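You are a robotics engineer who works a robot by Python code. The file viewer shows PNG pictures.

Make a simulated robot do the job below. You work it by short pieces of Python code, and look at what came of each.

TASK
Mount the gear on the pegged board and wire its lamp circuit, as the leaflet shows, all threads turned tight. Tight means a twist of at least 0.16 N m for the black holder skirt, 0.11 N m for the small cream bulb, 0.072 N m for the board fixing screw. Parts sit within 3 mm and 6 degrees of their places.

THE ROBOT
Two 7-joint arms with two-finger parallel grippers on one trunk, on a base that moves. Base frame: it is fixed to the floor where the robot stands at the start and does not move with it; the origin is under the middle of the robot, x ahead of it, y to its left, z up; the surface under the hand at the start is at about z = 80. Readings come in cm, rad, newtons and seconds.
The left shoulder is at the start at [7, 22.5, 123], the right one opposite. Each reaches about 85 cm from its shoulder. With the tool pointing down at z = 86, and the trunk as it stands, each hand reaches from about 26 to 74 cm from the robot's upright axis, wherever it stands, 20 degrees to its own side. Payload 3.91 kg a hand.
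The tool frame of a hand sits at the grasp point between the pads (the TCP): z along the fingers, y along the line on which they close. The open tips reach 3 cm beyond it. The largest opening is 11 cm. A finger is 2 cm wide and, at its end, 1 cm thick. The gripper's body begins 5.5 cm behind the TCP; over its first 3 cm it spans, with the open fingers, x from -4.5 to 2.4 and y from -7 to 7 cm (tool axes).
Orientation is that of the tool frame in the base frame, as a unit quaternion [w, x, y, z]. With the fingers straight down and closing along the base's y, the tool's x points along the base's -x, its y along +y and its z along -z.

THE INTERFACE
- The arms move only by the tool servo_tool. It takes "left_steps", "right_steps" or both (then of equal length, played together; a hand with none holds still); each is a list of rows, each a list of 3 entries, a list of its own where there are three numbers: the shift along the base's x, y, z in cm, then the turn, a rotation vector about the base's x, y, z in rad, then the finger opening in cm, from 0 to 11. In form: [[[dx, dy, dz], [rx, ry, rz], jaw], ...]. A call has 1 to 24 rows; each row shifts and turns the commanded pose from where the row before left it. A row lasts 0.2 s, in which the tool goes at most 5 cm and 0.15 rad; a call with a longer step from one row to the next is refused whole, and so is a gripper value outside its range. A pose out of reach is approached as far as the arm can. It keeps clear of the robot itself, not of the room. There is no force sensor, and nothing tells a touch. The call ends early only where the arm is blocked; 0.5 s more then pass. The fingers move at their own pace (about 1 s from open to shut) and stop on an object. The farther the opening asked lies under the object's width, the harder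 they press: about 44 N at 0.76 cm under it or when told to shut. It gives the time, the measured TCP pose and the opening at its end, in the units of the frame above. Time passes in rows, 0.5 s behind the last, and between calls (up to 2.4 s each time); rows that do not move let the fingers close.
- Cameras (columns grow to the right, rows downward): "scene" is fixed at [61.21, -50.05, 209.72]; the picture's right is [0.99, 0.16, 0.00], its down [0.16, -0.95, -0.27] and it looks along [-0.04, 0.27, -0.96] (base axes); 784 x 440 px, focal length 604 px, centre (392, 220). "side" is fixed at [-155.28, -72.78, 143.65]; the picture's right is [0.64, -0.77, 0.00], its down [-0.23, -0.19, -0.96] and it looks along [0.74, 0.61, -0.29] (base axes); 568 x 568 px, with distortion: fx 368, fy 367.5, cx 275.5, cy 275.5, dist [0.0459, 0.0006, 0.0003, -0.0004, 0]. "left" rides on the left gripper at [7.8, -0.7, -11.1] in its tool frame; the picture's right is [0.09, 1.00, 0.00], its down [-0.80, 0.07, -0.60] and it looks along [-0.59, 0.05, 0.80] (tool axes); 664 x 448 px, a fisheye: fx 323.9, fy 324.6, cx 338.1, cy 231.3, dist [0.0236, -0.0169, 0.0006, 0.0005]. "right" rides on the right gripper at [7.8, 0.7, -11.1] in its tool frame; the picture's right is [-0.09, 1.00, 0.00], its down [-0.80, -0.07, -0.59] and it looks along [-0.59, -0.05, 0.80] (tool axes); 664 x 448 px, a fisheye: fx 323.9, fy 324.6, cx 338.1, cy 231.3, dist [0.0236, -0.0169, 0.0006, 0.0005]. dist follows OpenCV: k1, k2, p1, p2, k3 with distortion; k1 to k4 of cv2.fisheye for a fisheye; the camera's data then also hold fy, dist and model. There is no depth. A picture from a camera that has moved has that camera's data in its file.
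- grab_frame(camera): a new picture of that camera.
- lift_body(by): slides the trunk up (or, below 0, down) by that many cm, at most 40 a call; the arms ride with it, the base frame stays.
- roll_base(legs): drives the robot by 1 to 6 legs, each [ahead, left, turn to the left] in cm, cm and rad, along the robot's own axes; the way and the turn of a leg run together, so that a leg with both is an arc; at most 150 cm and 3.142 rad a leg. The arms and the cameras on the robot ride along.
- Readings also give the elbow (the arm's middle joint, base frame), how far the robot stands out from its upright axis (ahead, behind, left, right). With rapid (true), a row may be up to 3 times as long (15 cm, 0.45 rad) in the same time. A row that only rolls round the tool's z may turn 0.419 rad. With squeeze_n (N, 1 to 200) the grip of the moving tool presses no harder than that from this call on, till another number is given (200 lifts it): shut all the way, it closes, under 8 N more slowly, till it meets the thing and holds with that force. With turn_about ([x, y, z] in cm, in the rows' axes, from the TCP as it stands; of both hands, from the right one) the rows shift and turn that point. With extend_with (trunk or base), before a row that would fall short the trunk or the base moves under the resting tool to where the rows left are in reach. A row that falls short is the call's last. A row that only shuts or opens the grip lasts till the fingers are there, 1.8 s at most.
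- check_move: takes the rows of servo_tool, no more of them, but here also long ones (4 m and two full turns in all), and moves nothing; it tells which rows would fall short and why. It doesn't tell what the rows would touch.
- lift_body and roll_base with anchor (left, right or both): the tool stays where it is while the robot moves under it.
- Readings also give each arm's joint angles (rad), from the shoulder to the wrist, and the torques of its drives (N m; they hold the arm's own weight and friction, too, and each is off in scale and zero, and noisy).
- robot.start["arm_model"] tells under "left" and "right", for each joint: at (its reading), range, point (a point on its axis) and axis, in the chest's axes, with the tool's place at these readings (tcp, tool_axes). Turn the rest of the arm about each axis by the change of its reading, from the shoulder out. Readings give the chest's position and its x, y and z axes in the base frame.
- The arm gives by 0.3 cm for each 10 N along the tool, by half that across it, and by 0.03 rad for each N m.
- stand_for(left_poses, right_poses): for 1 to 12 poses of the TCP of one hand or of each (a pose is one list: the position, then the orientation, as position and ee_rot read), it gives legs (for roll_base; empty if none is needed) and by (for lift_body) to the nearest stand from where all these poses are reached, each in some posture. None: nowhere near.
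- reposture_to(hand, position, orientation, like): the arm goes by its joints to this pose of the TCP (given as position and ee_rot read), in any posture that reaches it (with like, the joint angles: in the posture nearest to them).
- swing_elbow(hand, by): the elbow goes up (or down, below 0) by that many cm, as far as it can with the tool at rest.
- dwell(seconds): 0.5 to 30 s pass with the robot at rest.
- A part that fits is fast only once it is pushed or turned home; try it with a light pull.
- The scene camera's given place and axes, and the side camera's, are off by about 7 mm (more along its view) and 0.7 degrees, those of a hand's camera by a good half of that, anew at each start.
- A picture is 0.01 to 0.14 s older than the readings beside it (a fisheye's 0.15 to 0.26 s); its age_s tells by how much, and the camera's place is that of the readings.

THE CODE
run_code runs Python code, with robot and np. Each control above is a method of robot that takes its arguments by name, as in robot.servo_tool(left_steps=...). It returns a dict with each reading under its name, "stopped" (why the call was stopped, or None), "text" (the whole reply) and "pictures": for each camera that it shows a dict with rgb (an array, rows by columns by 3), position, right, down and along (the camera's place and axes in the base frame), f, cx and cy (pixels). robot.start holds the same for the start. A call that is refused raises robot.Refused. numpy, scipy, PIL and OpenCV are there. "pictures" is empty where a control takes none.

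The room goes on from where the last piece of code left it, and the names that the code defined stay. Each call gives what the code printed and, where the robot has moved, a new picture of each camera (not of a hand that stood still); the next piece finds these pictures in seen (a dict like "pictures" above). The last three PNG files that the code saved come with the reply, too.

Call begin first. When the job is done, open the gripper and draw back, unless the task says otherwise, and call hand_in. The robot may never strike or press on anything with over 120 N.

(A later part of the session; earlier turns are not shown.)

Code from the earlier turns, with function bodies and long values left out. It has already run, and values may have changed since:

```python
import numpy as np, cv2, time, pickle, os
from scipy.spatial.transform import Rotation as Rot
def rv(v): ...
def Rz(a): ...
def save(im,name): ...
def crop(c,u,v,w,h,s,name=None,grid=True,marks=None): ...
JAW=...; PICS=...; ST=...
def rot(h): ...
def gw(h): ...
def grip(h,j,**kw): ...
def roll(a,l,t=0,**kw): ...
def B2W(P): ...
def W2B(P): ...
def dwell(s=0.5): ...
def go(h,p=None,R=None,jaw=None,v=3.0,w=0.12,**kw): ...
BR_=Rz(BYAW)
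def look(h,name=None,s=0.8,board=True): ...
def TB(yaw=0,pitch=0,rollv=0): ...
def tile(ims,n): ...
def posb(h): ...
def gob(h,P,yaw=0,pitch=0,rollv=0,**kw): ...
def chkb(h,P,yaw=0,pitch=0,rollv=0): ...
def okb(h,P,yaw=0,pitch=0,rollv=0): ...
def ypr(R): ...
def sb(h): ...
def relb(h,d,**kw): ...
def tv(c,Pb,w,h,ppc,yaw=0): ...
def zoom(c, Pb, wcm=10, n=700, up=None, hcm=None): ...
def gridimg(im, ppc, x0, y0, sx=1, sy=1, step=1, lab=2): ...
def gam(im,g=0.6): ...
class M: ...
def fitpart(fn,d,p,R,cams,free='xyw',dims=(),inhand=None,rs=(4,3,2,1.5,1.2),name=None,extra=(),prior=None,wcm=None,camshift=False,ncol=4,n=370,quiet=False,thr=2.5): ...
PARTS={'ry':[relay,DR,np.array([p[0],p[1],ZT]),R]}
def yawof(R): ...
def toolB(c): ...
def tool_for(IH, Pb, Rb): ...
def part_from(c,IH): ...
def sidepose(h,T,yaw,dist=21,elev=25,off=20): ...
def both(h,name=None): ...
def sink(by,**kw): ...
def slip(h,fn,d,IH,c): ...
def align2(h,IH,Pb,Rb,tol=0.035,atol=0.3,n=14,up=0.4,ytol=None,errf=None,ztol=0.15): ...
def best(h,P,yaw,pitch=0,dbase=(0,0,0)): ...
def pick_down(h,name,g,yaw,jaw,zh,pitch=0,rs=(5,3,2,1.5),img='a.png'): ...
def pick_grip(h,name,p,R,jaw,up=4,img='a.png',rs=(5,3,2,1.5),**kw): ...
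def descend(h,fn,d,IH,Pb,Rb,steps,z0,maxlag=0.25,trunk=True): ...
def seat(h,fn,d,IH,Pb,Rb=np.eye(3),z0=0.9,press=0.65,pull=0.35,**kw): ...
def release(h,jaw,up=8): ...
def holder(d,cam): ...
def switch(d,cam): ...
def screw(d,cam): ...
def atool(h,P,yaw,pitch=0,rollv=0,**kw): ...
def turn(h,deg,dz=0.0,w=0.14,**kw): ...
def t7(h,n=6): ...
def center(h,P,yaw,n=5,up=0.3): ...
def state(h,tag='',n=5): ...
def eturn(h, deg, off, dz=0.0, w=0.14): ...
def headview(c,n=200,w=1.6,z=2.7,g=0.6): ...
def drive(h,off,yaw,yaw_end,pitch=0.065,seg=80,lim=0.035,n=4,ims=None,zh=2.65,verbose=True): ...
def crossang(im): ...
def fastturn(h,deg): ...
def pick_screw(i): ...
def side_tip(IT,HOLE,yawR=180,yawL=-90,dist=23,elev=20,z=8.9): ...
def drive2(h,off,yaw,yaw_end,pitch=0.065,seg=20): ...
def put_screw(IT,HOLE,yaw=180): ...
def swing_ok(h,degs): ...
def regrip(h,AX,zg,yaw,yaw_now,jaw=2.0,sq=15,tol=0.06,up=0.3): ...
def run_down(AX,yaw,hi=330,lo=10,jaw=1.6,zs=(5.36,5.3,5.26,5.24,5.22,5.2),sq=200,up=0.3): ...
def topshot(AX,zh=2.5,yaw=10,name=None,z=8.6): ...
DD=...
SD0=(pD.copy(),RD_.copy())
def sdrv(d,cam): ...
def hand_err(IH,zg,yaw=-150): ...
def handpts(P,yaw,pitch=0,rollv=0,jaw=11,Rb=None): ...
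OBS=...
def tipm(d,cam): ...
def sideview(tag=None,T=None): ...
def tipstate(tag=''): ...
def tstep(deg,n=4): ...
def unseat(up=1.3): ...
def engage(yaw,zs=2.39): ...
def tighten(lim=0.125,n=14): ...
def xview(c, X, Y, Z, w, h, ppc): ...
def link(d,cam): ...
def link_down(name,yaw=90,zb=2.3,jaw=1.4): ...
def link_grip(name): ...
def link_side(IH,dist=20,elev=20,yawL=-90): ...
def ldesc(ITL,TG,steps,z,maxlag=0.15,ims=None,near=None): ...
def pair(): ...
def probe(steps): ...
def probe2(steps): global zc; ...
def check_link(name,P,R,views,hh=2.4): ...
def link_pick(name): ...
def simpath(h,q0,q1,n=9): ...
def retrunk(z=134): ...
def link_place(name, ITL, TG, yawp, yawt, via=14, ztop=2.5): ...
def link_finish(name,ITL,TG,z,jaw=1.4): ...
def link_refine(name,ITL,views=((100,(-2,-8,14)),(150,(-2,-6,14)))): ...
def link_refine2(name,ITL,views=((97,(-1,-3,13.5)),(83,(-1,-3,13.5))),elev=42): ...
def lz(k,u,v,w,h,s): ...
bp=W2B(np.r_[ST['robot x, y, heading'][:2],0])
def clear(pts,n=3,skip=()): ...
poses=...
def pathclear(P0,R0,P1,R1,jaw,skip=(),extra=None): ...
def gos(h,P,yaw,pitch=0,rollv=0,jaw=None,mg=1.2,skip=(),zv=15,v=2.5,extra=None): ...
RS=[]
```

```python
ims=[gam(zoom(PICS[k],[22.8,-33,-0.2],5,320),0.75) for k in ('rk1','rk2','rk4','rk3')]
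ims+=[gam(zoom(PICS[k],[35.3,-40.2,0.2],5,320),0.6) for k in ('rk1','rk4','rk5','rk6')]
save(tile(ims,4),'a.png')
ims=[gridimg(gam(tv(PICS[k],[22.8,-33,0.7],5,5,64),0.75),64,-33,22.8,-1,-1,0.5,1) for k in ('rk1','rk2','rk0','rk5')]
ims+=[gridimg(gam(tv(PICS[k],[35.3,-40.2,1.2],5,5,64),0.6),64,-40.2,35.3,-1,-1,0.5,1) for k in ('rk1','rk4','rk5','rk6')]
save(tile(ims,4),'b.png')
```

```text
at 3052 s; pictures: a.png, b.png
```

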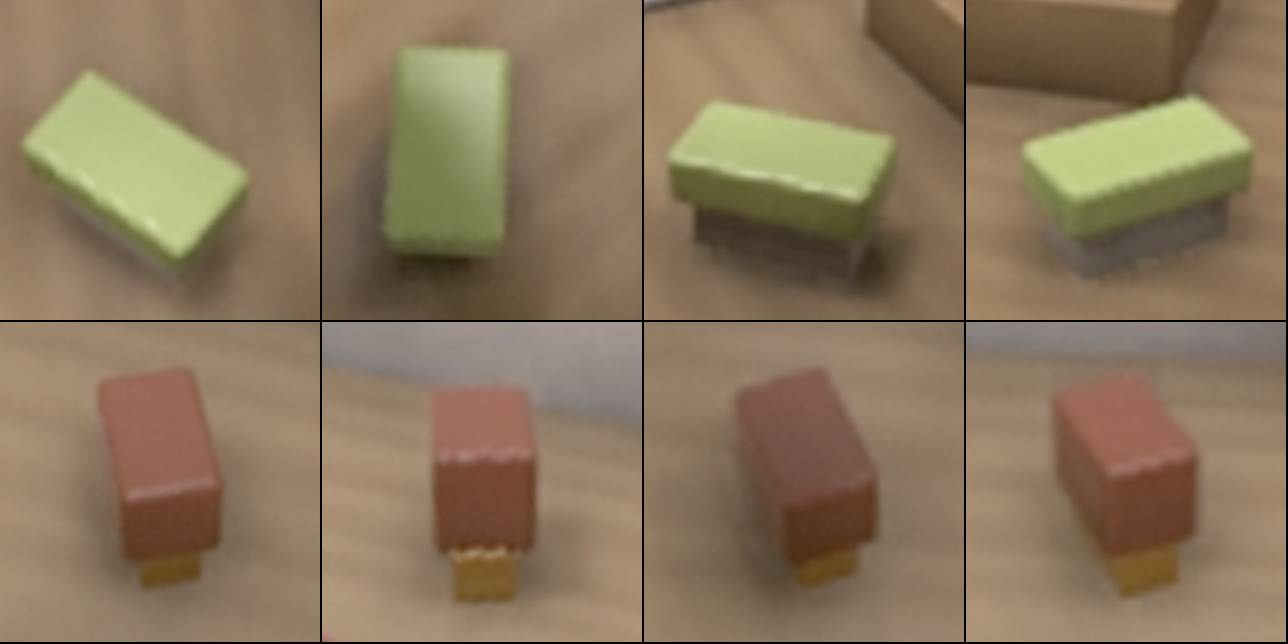

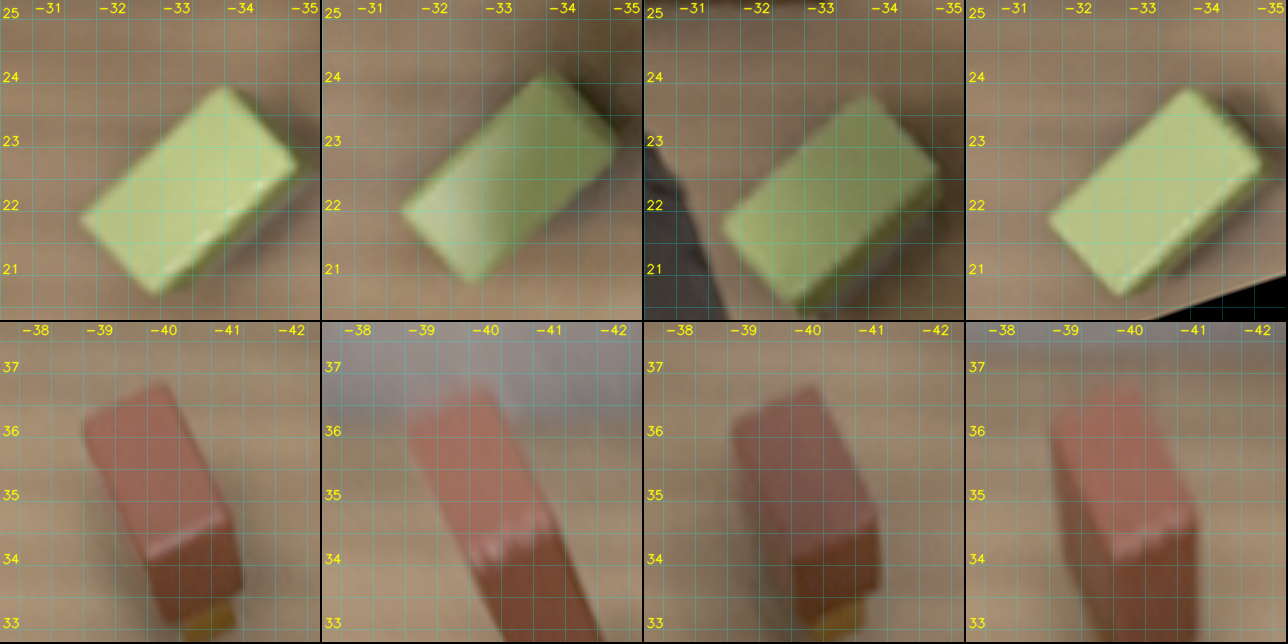

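```python
def capm(d,cam):
    m=M(cam); m.box(-d['W']/2,d['W']/2,-d['L']/2,d['L']/2,d['h'],d['H'],n=10,nz=4)
    m.box(-d['w']/2,d['w']/2,-d['l']/2,d['l']/2,0,d['h']+0.03,n=8,nz=4)
    return m
cs=[PICS[k] for k in ('rk1','rk2','rk4','rk3','rk0','rk5','rk6')]
d,p,R=fitpart(capm,dict(L=3.05,W=1.65,H=1.8,h=1.0,l=2.6,w=1.2),[22.4,-33.3,-1.4],Rz(46),cs,free='xyw',dims=('L','W','H','h','l','w'),rs=(4,3,2,1.5,1.2),name='a.png',n=300,camshift=True)
PARTS['rocker']=[capm,d,p,R]
cs=[PICS[k] for k in ('rk1','rk4','rk5','rk6','sd2')]
d,p,R=fitpart(capm,dict(L=2.4,W=1.4,H=2.6,h=1.0,l=2.2,w=1.0),[35.45,-40.1,-1.4],Rz(-62.4),cs,free='xyw',dims=('L','W','H','h','l','w'),rs=(4,3,2,1.5,1.2),name='b.png',n=260,ncol=5,camshift=True)
PARTS['cart']=[capm,d,p,R]
```

```text
fit p [ 22.36  -33.283  -1.4  ] zxy [43.145  0.     0.   ] {'L': 3.128, 'W': 1.718, 'H': 1.756, 'h': 1.014, 'l': 2.58, 'w': 1.153} sd [0.019 0.02  0.    0.    0.    0.166] 67/90:0.12 75/81:0.17 90/95:0.16 89/97:0.35 79/86:0.23 64/80:0.12 54/56:0.16
fit p [ 35.426 -40.164  -1.4  ] zxy [-64.149   0.      0.   ] {'L': 2.405, 'W': 1.53, 'H': 2.612, 'h': 1.012, 'l': 2.158, 'w': 0.978} sd [0.029 0.021 0.    0.    0.    0.22 ] 86/90:0.17 96/96:0.19 76/90:0.15 90/98:0.26 84/96:0.17
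at 3052 s; pictures: a.png, b.png
```

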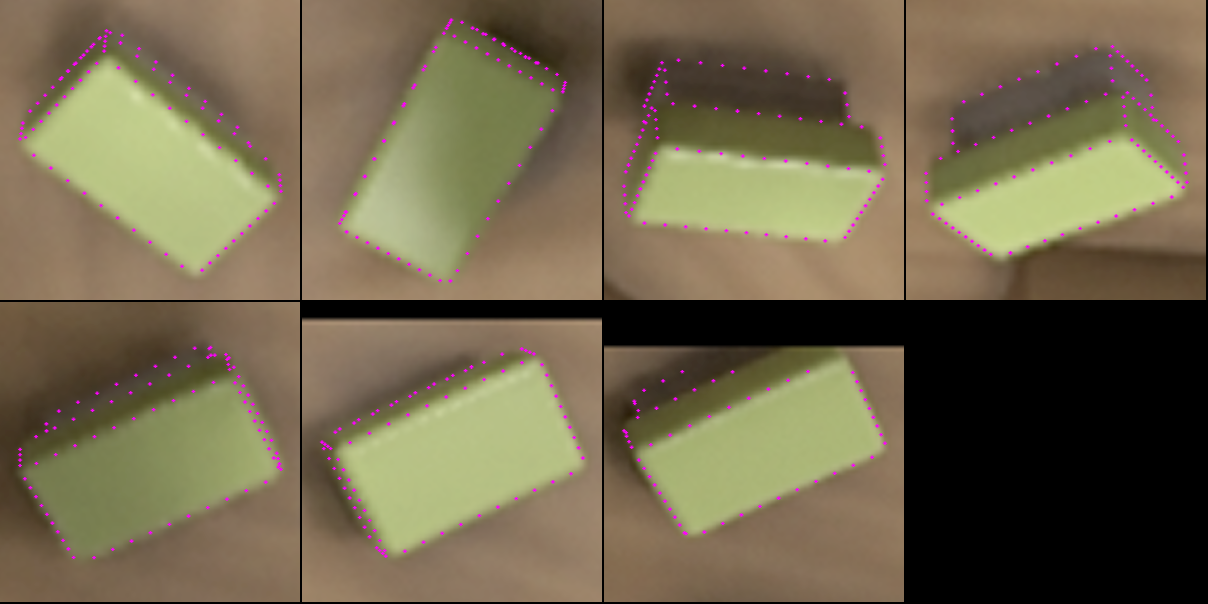

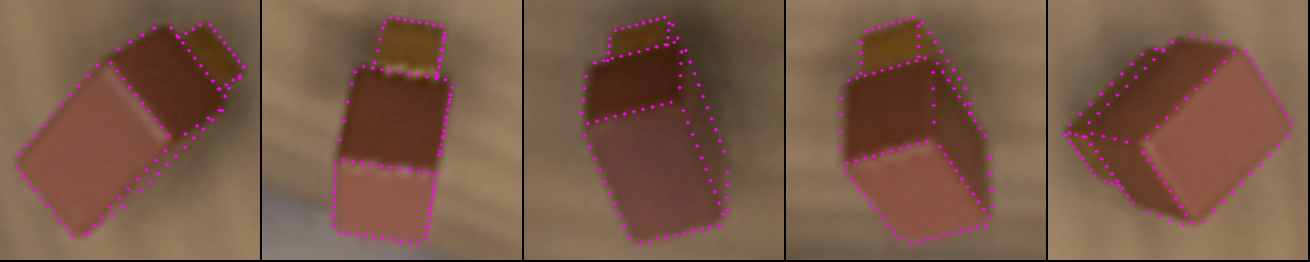

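```python
fn,d,p,R=PARTS['rocker']; d.update(l=2.6,w=1.2,h=1.0,H=1.78); yw=yawof(R)+90; print(yw)
gos('right',[p[0],p[1],9],yw,jaw=3.2)
print(clear(handpts([p[0],p[1],2.85],yw,jaw=3.2),skip=('rocker',)))
gob('right',[p[0],p[1],4.6],yw,v=1.5); c=look('right')
_,p1,R1=fitpart(fn,d,p,R,[c],free='xyw',rs=(3,2,1.5)); p=(p+p1)/2
z,c=atool('right',[p[0],p[1],2.86],yw,tol=0.07,n=8)
_,p2,R2=fitpart(fn,d,p,R,[c],free='xyw',rs=(3,2,1.5),name='a.png',n=350); print(p2-toolB(c)[0])
```

```text
133.14474627692312
no clear way [ 22.36  -33.283   9.   ] 133.14474627692312 (0.5, 'bulb')
[(1.19, 'bulb'), (1.4, 'shelf'), (2.64, 'sdrv')]
fit p [ 22.312 -33.368  -1.4  ] zxy [43.883  0.     0.   ] {} sd [0.008 0.008 0.    0.    0.    0.357] 76/82:0.46
align [0.13 0.16 0.15 0.11 0.05] err [-0.048 -0.005 -0.009] [ 0.079 -0.177 -0.128] dots 0
fit p [ 22.448 -33.386  -1.4  ] zxy [43.476  0.     0.   ] {} sd [0.008 0.008 0.    0.    0.    0.357] 77/84:0.46
[ 0.064 -0.065 -4.269]
at 3067 s; pictures: scene, right, side, a.png
```

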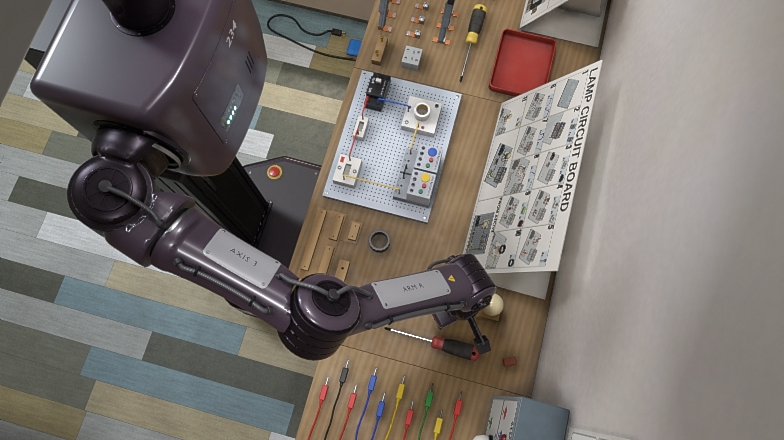

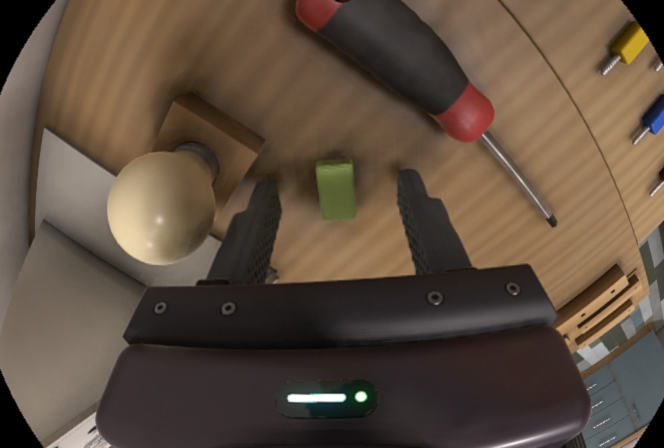

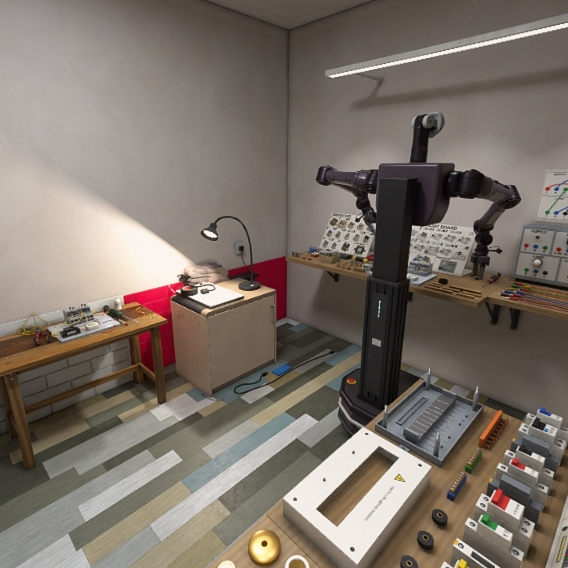

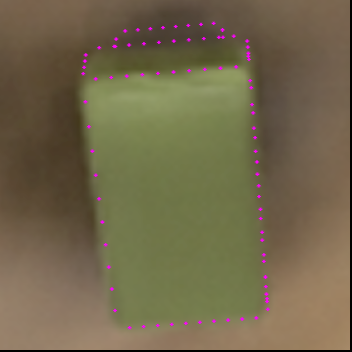

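```python
P0=np.array([27,-40,10.5]); R0=BR_.T@TB(10,-30); P1=np.array([22.36,-33.28,4.6]); R1_=BR_.T@TB(133.1); dr=Rot.from_matrix(R1_@R0.T).as_rotvec(); out=[]
for t in np.linspace(0,1,21):
    pts=handpts(P0+(P1-P0)*t,0,jaw=6,Rb=rv(dr*t)@R0); out.append((round(np.linalg.norm(pts-[29.08,-30.41,4.26],axis=1).min()-2.25,2),clear(pts,1,skip=('bulb',))[0]))
print(min(o[0] for o in out),min(o[1] for o in out))
def ball(d,cam):
    m=M(cam); m.sphere((0,0,0),d['r'],40); return m
def ballup(d,cam):
    m=ball(d,cam); P,T=m.pts(); m.P=[P]; m.T=[T]; m.cyls.append((0,0,1.9,-6,-0.9)); return m
cs=[PICS[k] for k in ('rk2','rk4','rk3','rk5','rk6')]
db,pB,_=fitpart(ballup,dict(r=2.25),[29.08,-30.41,4.26],np.eye(3),cs,free='xyz',dims=('r',),rs=(4,3,2,1.5),name='a.png',n=250,ncol=5,camshift=True)
_,pB2,_=fitpart(ballup,db,pB,np.eye(3),[c],free='xy',rs=(5,3,2,1.5),name='b.png',n=250)
_=fitpart(sdrv,DD,SD0[0],SD0[1],[c],free='xyw',rs=(6,4,3,2))
```

```text
0.41 (0.95, 'rocker')
fit p [ 29.018 -30.459   4.378] zxy [-0.  0.  0.] {'r': 2.249} sd [0.035 0.033 0.037 0.    0.    0.   ] 40/40:0.08 28/28:0.10 20/20:0.13 35/36:0.08 30/30:0.07
fit p [ 29.082 -30.479   4.378] zxy [-0.  0.  0.] {} sd [0.006 0.008 0.    0.    0.    0.   ] 35/38:0.17
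fit p [  9.313 -40.456  -0.805] zxy [ 0.009 -0.    86.597] {} sd [0.012 0.017 0.    0.    0.    0.082] 76/77:0.63
at 3067 s; pictures: a.png, b.png
```

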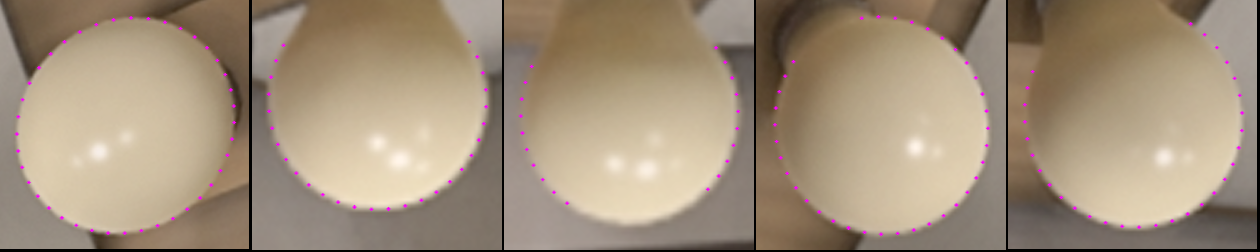

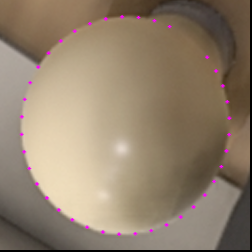

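```python
_gos=gos
def gos(*a,**k):
    if not _gos(*a,**k): raise RuntimeError('move refused')
    return True
PARTS['rocker']=[fn,d,p2,R2]
grip('right',2.4); IHK=pick_grip('right','rocker',p2,R2,0.0,up=3,squeeze_n=200,rs=(3,2,1.5))
```

```text
right tool [ 22.301 -33.326   3.007] ypr [133.28    0.16   -0.123] gw 1.66 dots 0
fit p [0.105 0.058 4.383] zxy  {} sd [0.02  0.013 0.031 0.286 0.266 0.289] 50/55:0.72
in hand [0.087 0.095 4.407] -> [0.105 0.058 4.383] [-0.024 -0.272 -0.066] gw 1.66
at 3071 s; pictures: scene, right, side, a.png
```

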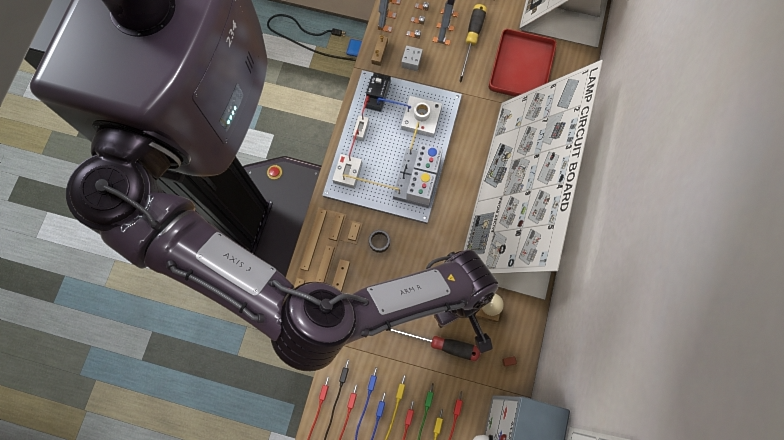

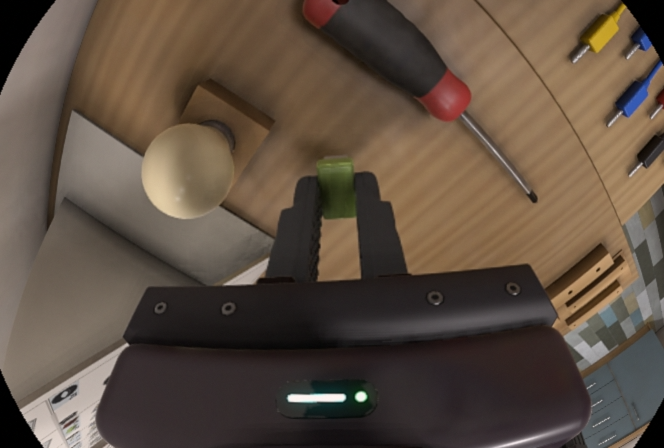

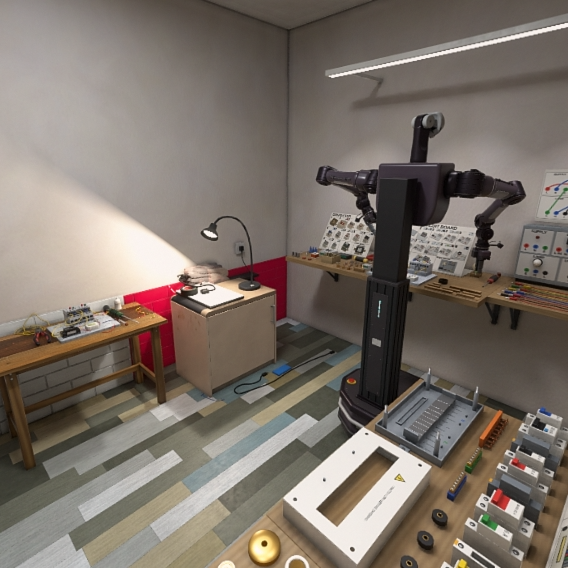

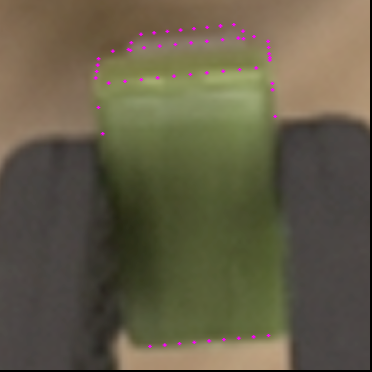

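```python
del OBS['rocker']
relb('right',[0,0,6],v=1.5); gos('right',[11,-34,15],133,v=2); roll(-12,16); print(W2B(np.r_[ST['robot x, y, heading'][:2],0])); sb('right'); sb('left')
gos('left',[-4,30,19],-90,-40)
def inhand2(name,IH,views,free='xyzuvw',dist=23,elev=22,zc=1.0,prior=[.15,.1,.15,2,2,2],dims=(),rs=(4,3,2,1.5,1.2),fn=None,d=None,n=330):
    if fn is None: fn,d,_,_=PARTS[name]
    cs=[]
    for P,yw,pt in views:
        gos('right',P,yw,pt,v=2); c=look('right'); pp,pR=part_from(c,IH)
        sp=sidepose('left',pp+[0,0,zc],-90,dist,elev,off=22)
        if np.linalg.norm(sp[0]-posb('left'))>1: gos('left',*sp,v=2)
        a,b=both('right'); cs.append(b)
    d,ip,iR=fitpart(fn,d,IH[0],IH[1],cs+[a],free=free,dims=dims,inhand='right',rs=rs,name='a.png',n=n,prior=prior)
    print('dots',[c['nd'] for c in cs],a['nd'],'change',ip-IH[0],np.degrees(Rot.from_matrix(iR@IH[1].T).as_rotvec())); return (ip,iR),cs+[a],d
IHK2,cs,_=inhand2('rocker',IHK,[([-2,-3,12.5],180,0),([-2,-3,12.5],100,0)])
gos('left',[-4,30,19],-90,-40)
```

```text
base [7.49, 6.89, -0.125] stopped None
[-44.861  -0.267 -81.395]
right B [ -1.141 -18.337  15.355] yaw,pitch,roll [132.592   0.102  -0.052] gw 1.66 q [ 1.7    0.672 -2.112  1.827 -1.098 -0.016  0.363] t 3076.3
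left B [-12.05   32.342  23.895] yaw,pitch,roll [-90.151 -40.336  -0.042] gw 10.98 q [ 1.028  1.758 -1.344  2.047 -1.011  0.609  0.377] t 3076.3
fit p [0.016 0.017 4.321] zxy  {} sd [0.008 0.01  0.006 0.436 0.229 0.255] 54/57:0.36 61/66:0.30 47/54:0.20
dots [164, 159] 264 change [-0.089 -0.041 -0.062] [-0.12  -0.784  2.21 ]
at 3093 s; pictures: scene, right, left, side, a.png
```

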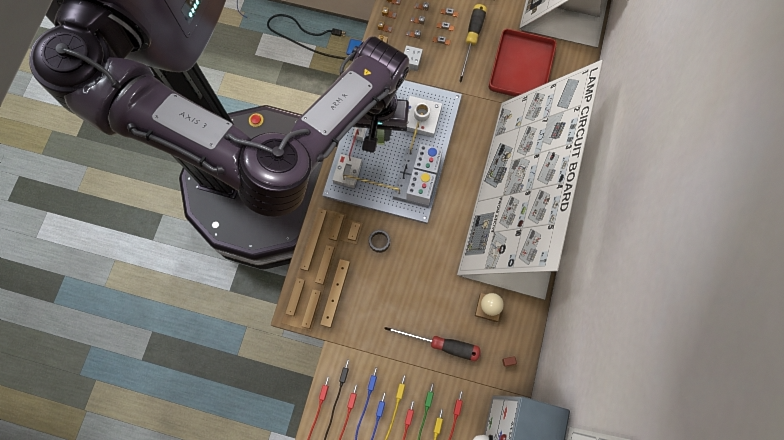

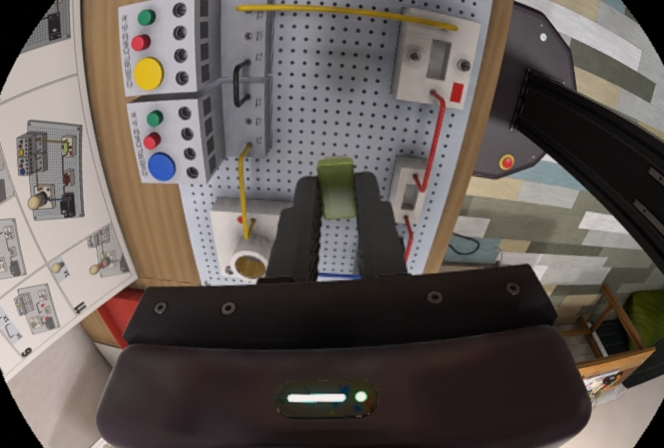

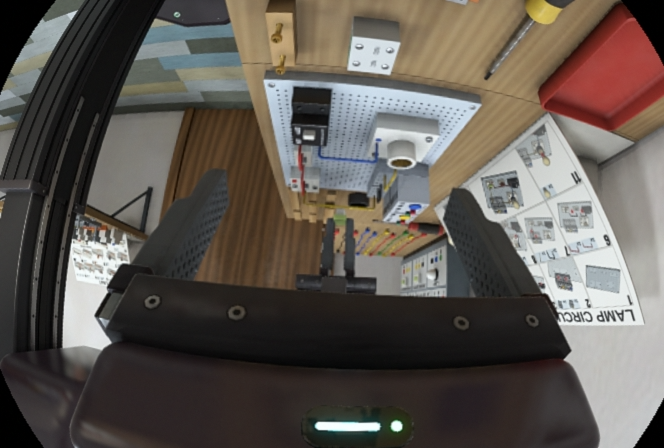

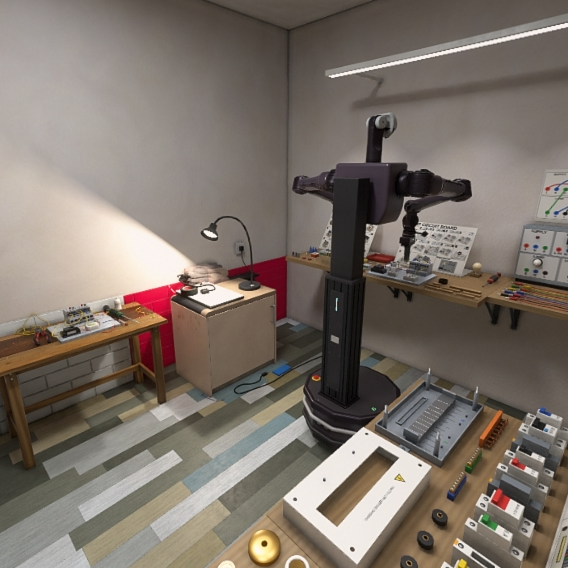

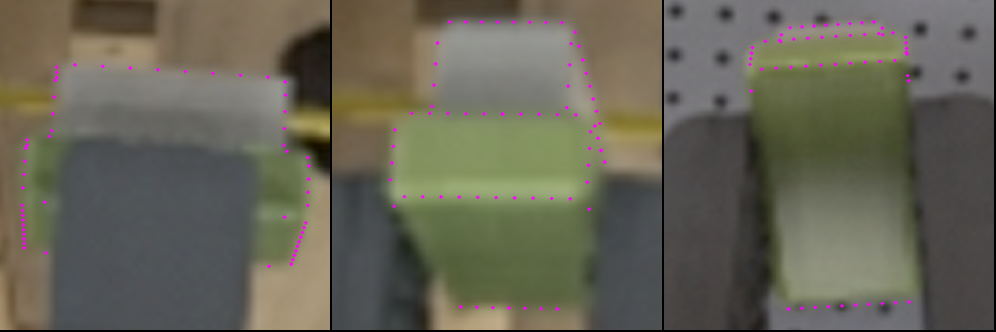

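```python
RI=(BR_.T@TB(90)).T
dv=np.degrees(Rot.from_matrix(IHK2[1]@RI.T).as_rotvec()); print(dv)
IHK=(IHK2[0],rv(np.radians([0,dv[1],dv[2]*0.3]))@RI)
PK=np.array([-8.012,-9.502,0]); RK=Rz(-0.2)
gos('right',[PK[0],PK[1],12.5],90)
tp,tR=tool_for(IHK,PK+[0,0,3.2],RK); print(tp,ypr(tR),clear(handpts(tp-[0,0,1.7],0,jaw=2.4,Rb=BR_.T@tR),4))
go('right',B2W(tp+[0,0,2.6]),tR,v=1.5); c=look('right'); e=tp-toolB(c)[0]; relb('right',[e[0],e[1],0]); relb('right',[0,0,e[2]],v=0.8)
z,c=align2('right',IHK,PK+[0,0,2.5],RK,tol=0.03,n=30,atol=0.6,ytol=0.5)
fn,d,p,R=PARTS['switch']; _=fitpart(fn,d,PK,RK,[c],free='xyw',rs=(2,1.5),name='a.png',n=500)
```

```text
[-0.244 -1.221  0.802]
[-7.995 -9.394  7.52 ] [90.041  1.221  0.003] [(0.82, 'sw'), (1.15, 'lyel'), (1.42, 'lred'), (2.95, 'board')]
align [0.16 0.08 0.07 0.04 0.06 0.05 0.03] err [0.022 0.012 0.008] [ 0.057 -0.13   0.3  ] dots 160
fit p [-8.039 -9.512  0.   ] zxy [0.149 0.    0.   ] {} sd [0.012 0.007 0.    0.    0.    0.294] 71/93:0.52
at 3112 s; pictures: scene, right, side, a.png
```

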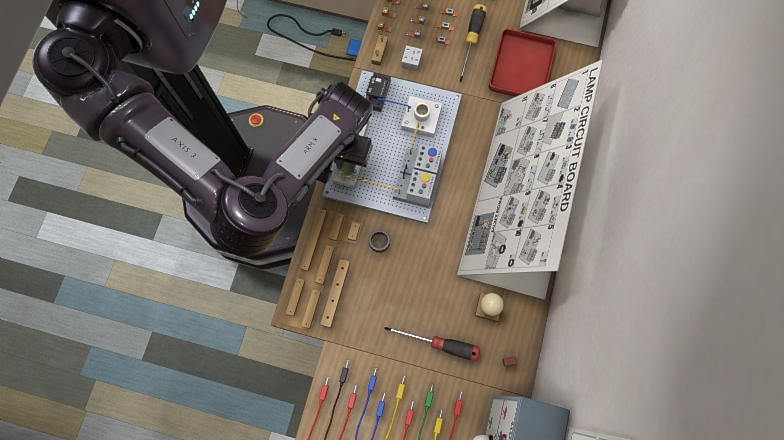

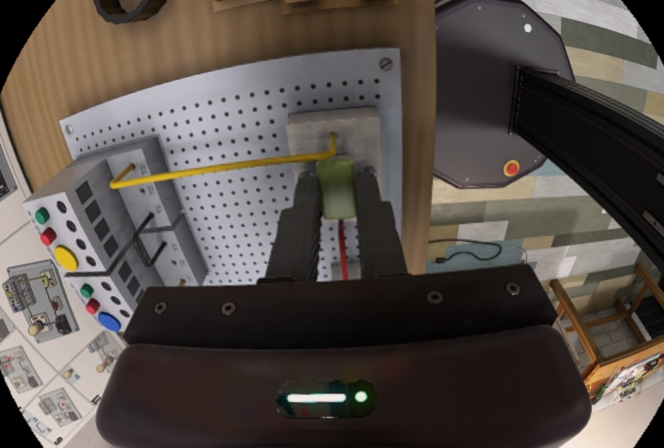

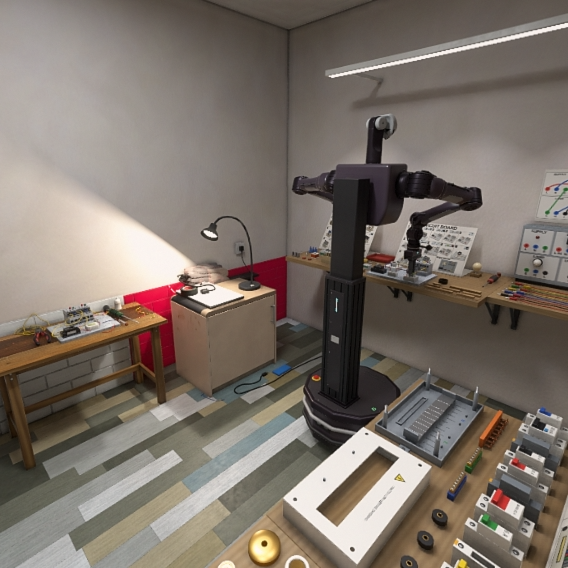

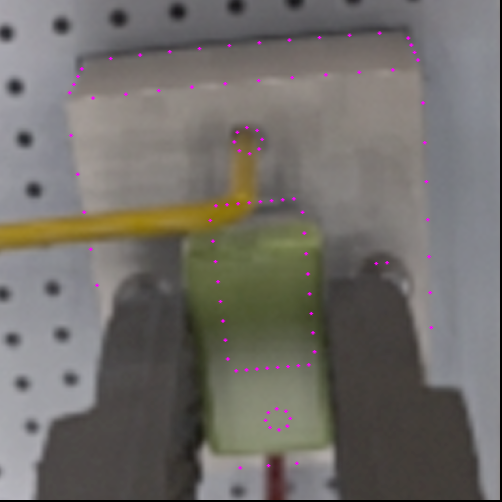

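```python
ims=[]
z,c=ldesc(IHK,PK,[z-2.2,0.2,0.2,0.17,0.15],z,maxlag=0.13,ims=ims); save(tile(ims,6),'a.png')
fn,d,_,_=PARTS['rocker']; _,ip,iR=fitpart(fn,d,IHK[0],IHK[1],[c],free='xz',inhand='right',rs=(3,2,1.5),name='b.png',prior=[.2,.2,.2,1,1,1]); print(IHK[0])
```

```text
cmd z 2.20 tip [-0.02  0.05  2.22] gw 1.66 tq [14.1  2.   5.6  2.2 -0.1 -0. ]
cmd z 2.00 tip [-0.04 -0.01  2.03] gw 1.66 tq [13.3  2.7  5.4  1.8 -0.2  0. ]
cmd z 1.80 tip [0.   0.   1.83] gw 1.66 tq [13.9  2.6  5.4  1.7 -0.4 -0. ]
cmd z 1.63 tip [0.02 0.   1.68] gw 1.66 tq [14.1  2.4  5.3  1.5 -0.4 -0.1]
cmd z 1.48 tip [-0.02 -0.    1.49] gw 1.66 tq [13.9  2.2  5.2  1.7 -0.5 -0.1]
fit p [-0.084  0.017  4.521] zxy  {} sd [0.036 0.    0.066 0.    0.    0.   ] 39/53:0.34
[0.016 0.017 4.321]
at 3118 s; pictures: scene, right, left, side, a.png, b.png
```

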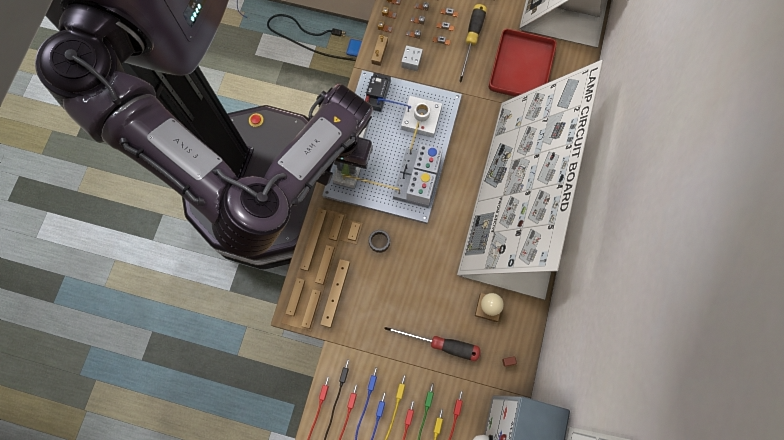

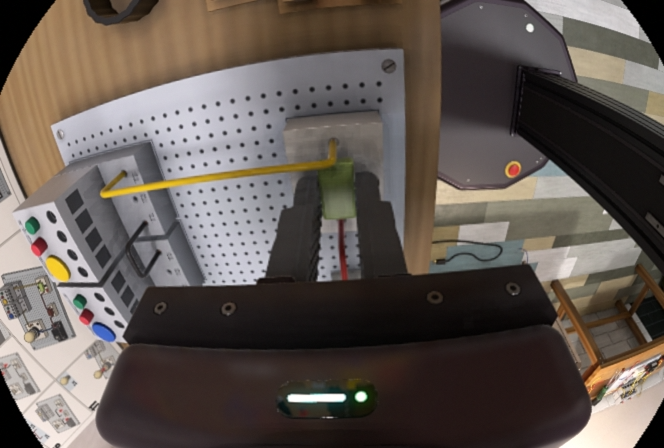

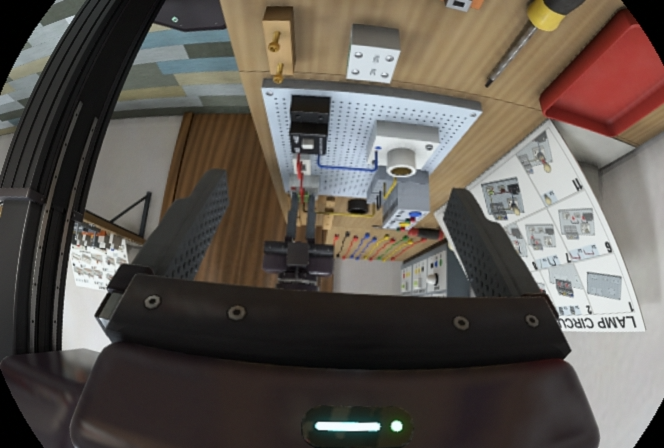

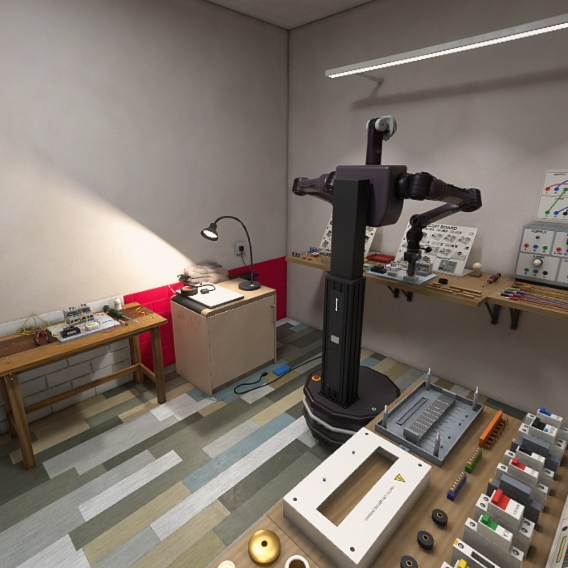

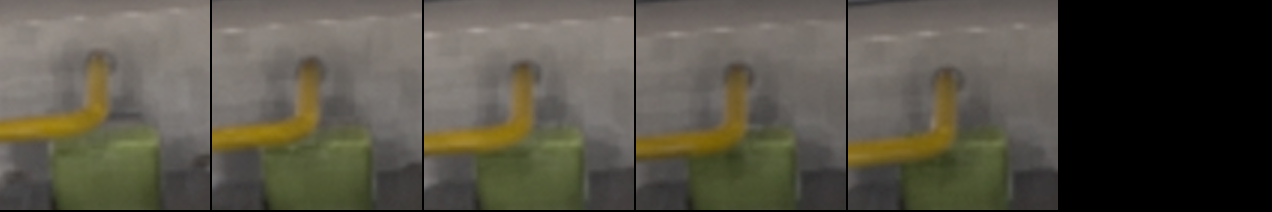

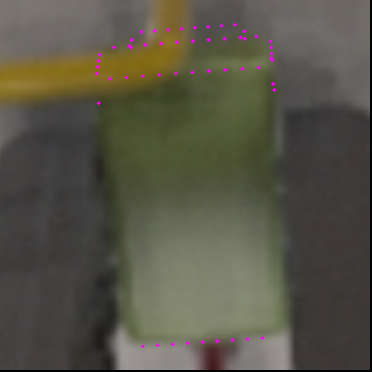

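```python
grip('right',2.4); dwell(0.5); sink(1.2); relb('right',[0,0,3],v=1); grip('right',4); c=look('right')
_,p,R=fitpart(fn,d,PK+[0,0,1.12],RK,[c],free='xyw',rs=(3,2,1.5),name='a.png')
grip('right',0.0,squeeze_n=15); print(gw('right'))
z,c=atool('right',[PK[0],PK[1],8.6],90,tol=0.1,n=6); sink(-1.0); sink(-1.0); c=look('right'); zc=toolB(c)[0][2]; print(toolB(c)[0])
probe2([-0.25,-0.15,-0.1,-0.1,-0.1,-0.1,-0.15,-0.15])
```

```text
fit p [-8.076 -9.413  1.12 ] zxy [0.012 0.    0.   ] {} sd [0.007 0.01  0.    0.    0.    0.382] 72/83:0.36
0.0
align [0.24 0.16 0.07] err [ 0.03  -0.067 -0.078] [ 0.002 -0.004 -0.116] dots 204
[-8.089 -9.489  6.693]
cmd 6.44 tool [-8.04 -9.53  6.41] tq [14.   1.8  5.8  1.8 -0.   0. ] 0.0
cmd 6.29 tool [-8.04 -9.46  6.27] tq [14.   2.2  6.   1.8 -0.   0.1] 0.0
cmd 6.19 tool [-8.07 -9.44  6.16] tq [13.6  2.   5.9  1.9 -0.   0. ] 0.0
cmd 6.09 tool [-8.04 -9.48  6.1 ] tq [14.   2.3  5.7  2.   0.   0. ] 0.0
cmd 5.99 tool [-8.02 -9.5   6.09] tq [13.   2.2  5.   1.3  0.1 -0.1] 0.0
cmd 5.89 tool [-8.03 -9.5   6.09] tq [11.4  1.3  4.6  1.6  0.3  0.2] 0.0
cmd 5.74 tool [-8.03 -9.5   6.09] tq [10.8  1.   4.2  1.7  0.6  0.2] 0.0
cmd 5.59 tool [-8.03 -9.49  6.09] tq [9.5 1.  3.5 1.1 0.9 0.1] 0.0
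at 3142 s; pictures: scene, right, left, side, a.png
```

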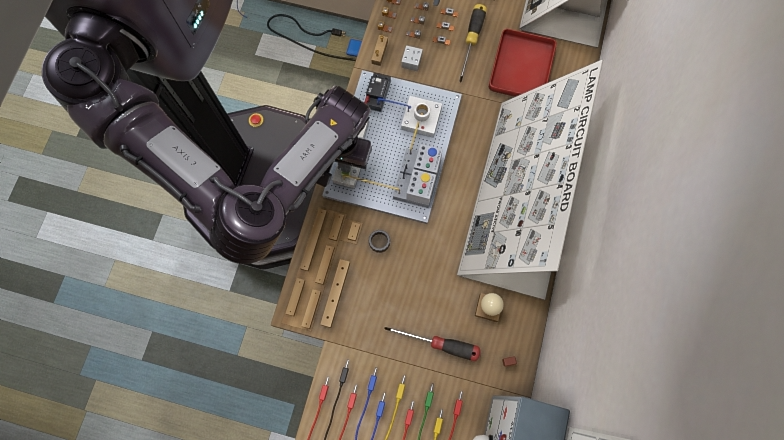

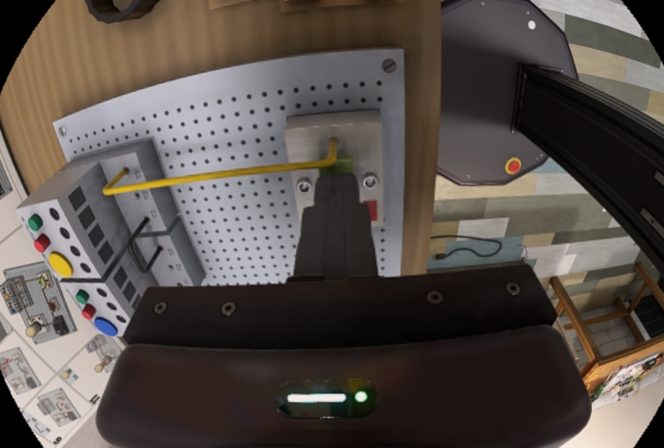

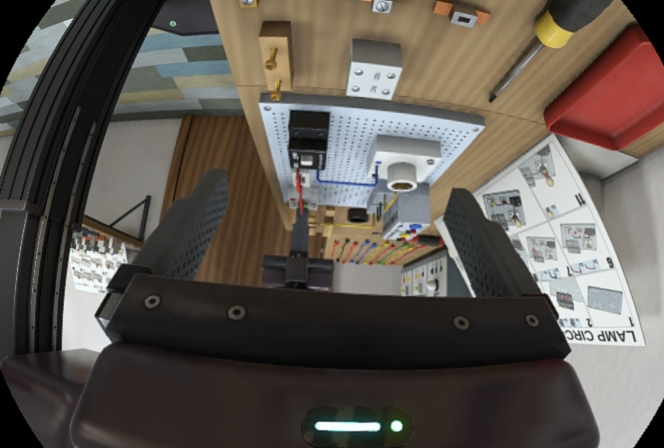

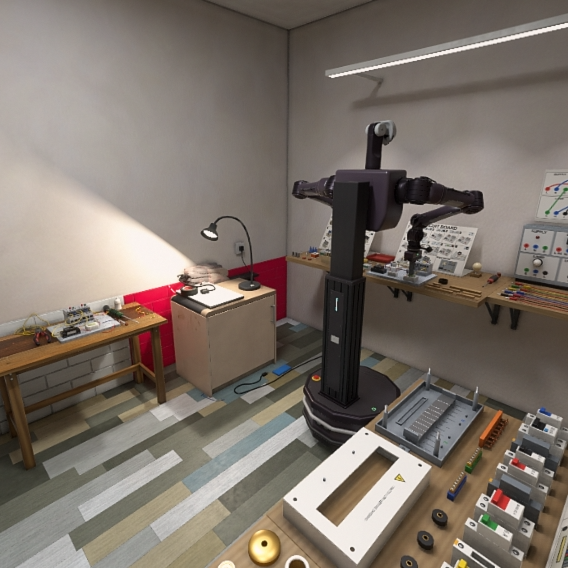

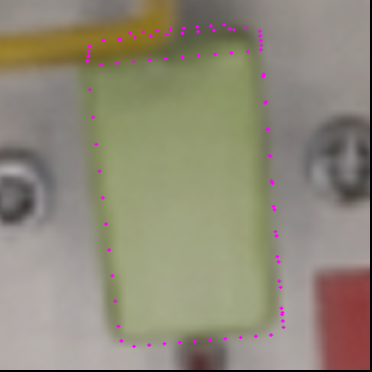

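```python
probe2([-0.15,-0.15]); sink(1.5); relb('right',[0,0,5],v=1.2); retrunk(); grip('right',6,squeeze_n=200)
cs=[]
for yw,el in ((175,28),(100,25),(140,25)):
    sp=sidepose('right',PK+[0,0,2.5],yw,21,el,off=22)
    try:
        gos('right',*sp,mg=1.5); cs.append(look('right'))
    except RuntimeError as e: print(e)
_,p,R=fitpart(fn,d,PK+[0,0,1.25],RK,cs,free='xyzuvw',rs=(3,2,1.5,1.2),name='a.png',extra=[(switch,PARTS['switch'][1],B2W(PK),BR_)],n=400)
```

```text
cmd 5.44 tool [-8.03 -9.49  6.08] tq [9.1 1.1 3.2 1.  1.1 0.2] 0.0
cmd 5.29 tool [-8.03 -9.49  6.08] tq [7.5 0.6 2.3 0.6 1.3 0.1] 0.0
chest [7.74, 7.16, 133.97] None
no clear way [-3.023 -9.174  8.839] 175 (1.07, 'lyel')
move refused
no clear way [ -6.348 -14.557   8.572] 100 (1.08, 'lyel')
move refused
fit p [-8.089 -9.262  1.188] zxy [-2.356  2.339 -1.033] {} sd [0.1   0.09  0.057 0.405 0.715 0.735] 66/72:0.18
at 3152 s; pictures: scene, right, left, side, a.png
```

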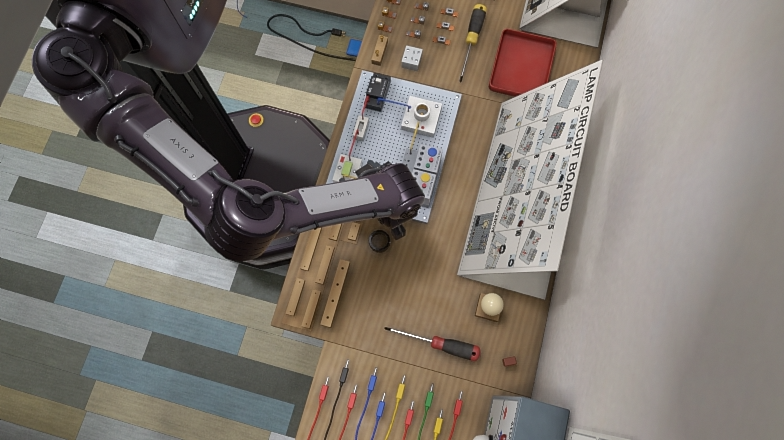

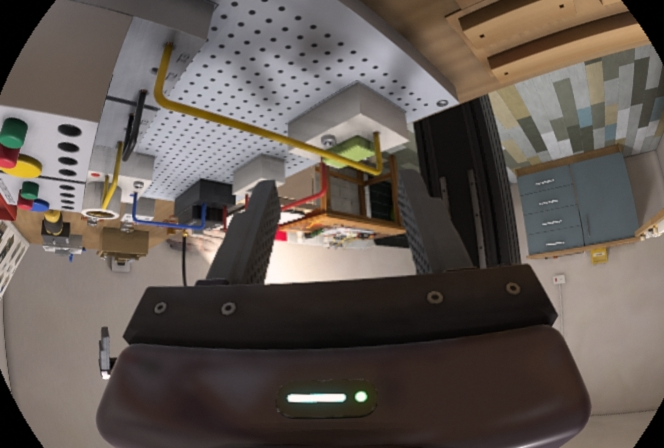

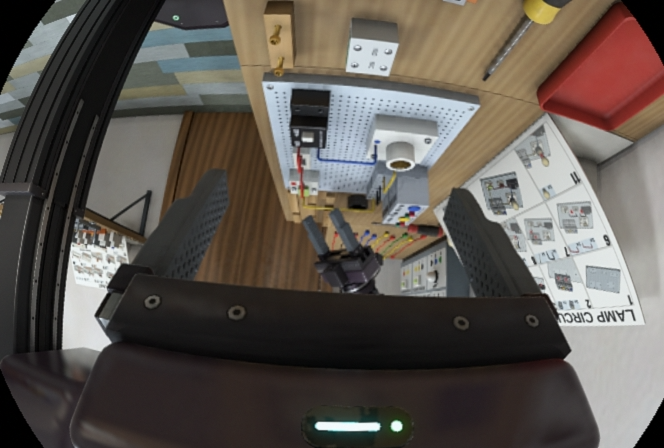

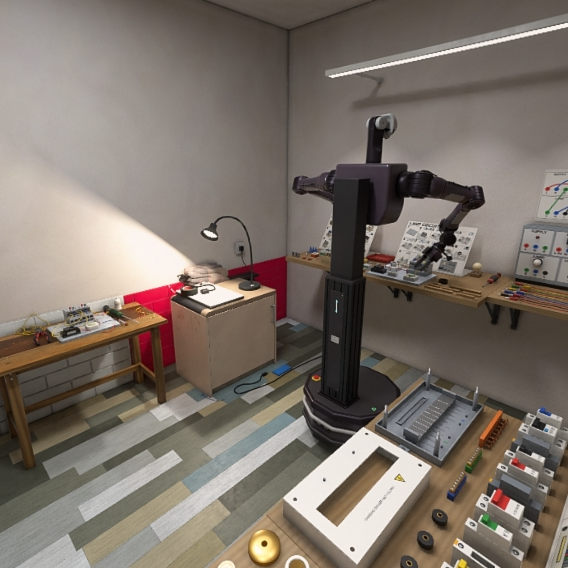

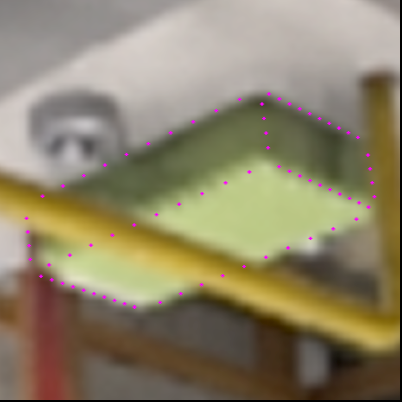

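```python
for yw,el,ds in ((100,16,24),(80,25,25)):
    sp=sidepose('right',PK+[0,0,2.5],yw,ds,el,off=26)
    try:
        gos('right',*sp,mg=1.5); cs.append(look('right')); print(cs[-1]['nd'])
    except RuntimeError as e: print(e)
gos('right',[-8,-6,12],90); cs.append(look('right'))
_,p,R=fitpart(fn,d,PK+[0,0,1.25],RK,cs,free='xyzuvw',rs=(3,2,1.5,1.2),name='a.png',extra=[(switch,PARTS['switch'][1],B2W(PK),BR_)],n=330)
save(np.hstack([gam(zoom(c,PK+[0,0,2.5],6,430),0.9) for c in cs[:3]]),'b.png')
```

```text
67
88
fit p [-8.028 -9.449  1.239] zxy [-0.497  0.753  1.05 ] {} sd [0.013 0.011 0.006 0.203 0.424 0.26 ] 62/72:0.56 62/72:0.33 70/72:0.21 58/73:0.34
at 3163 s; pictures: scene, right, side, a.png, b.png
```

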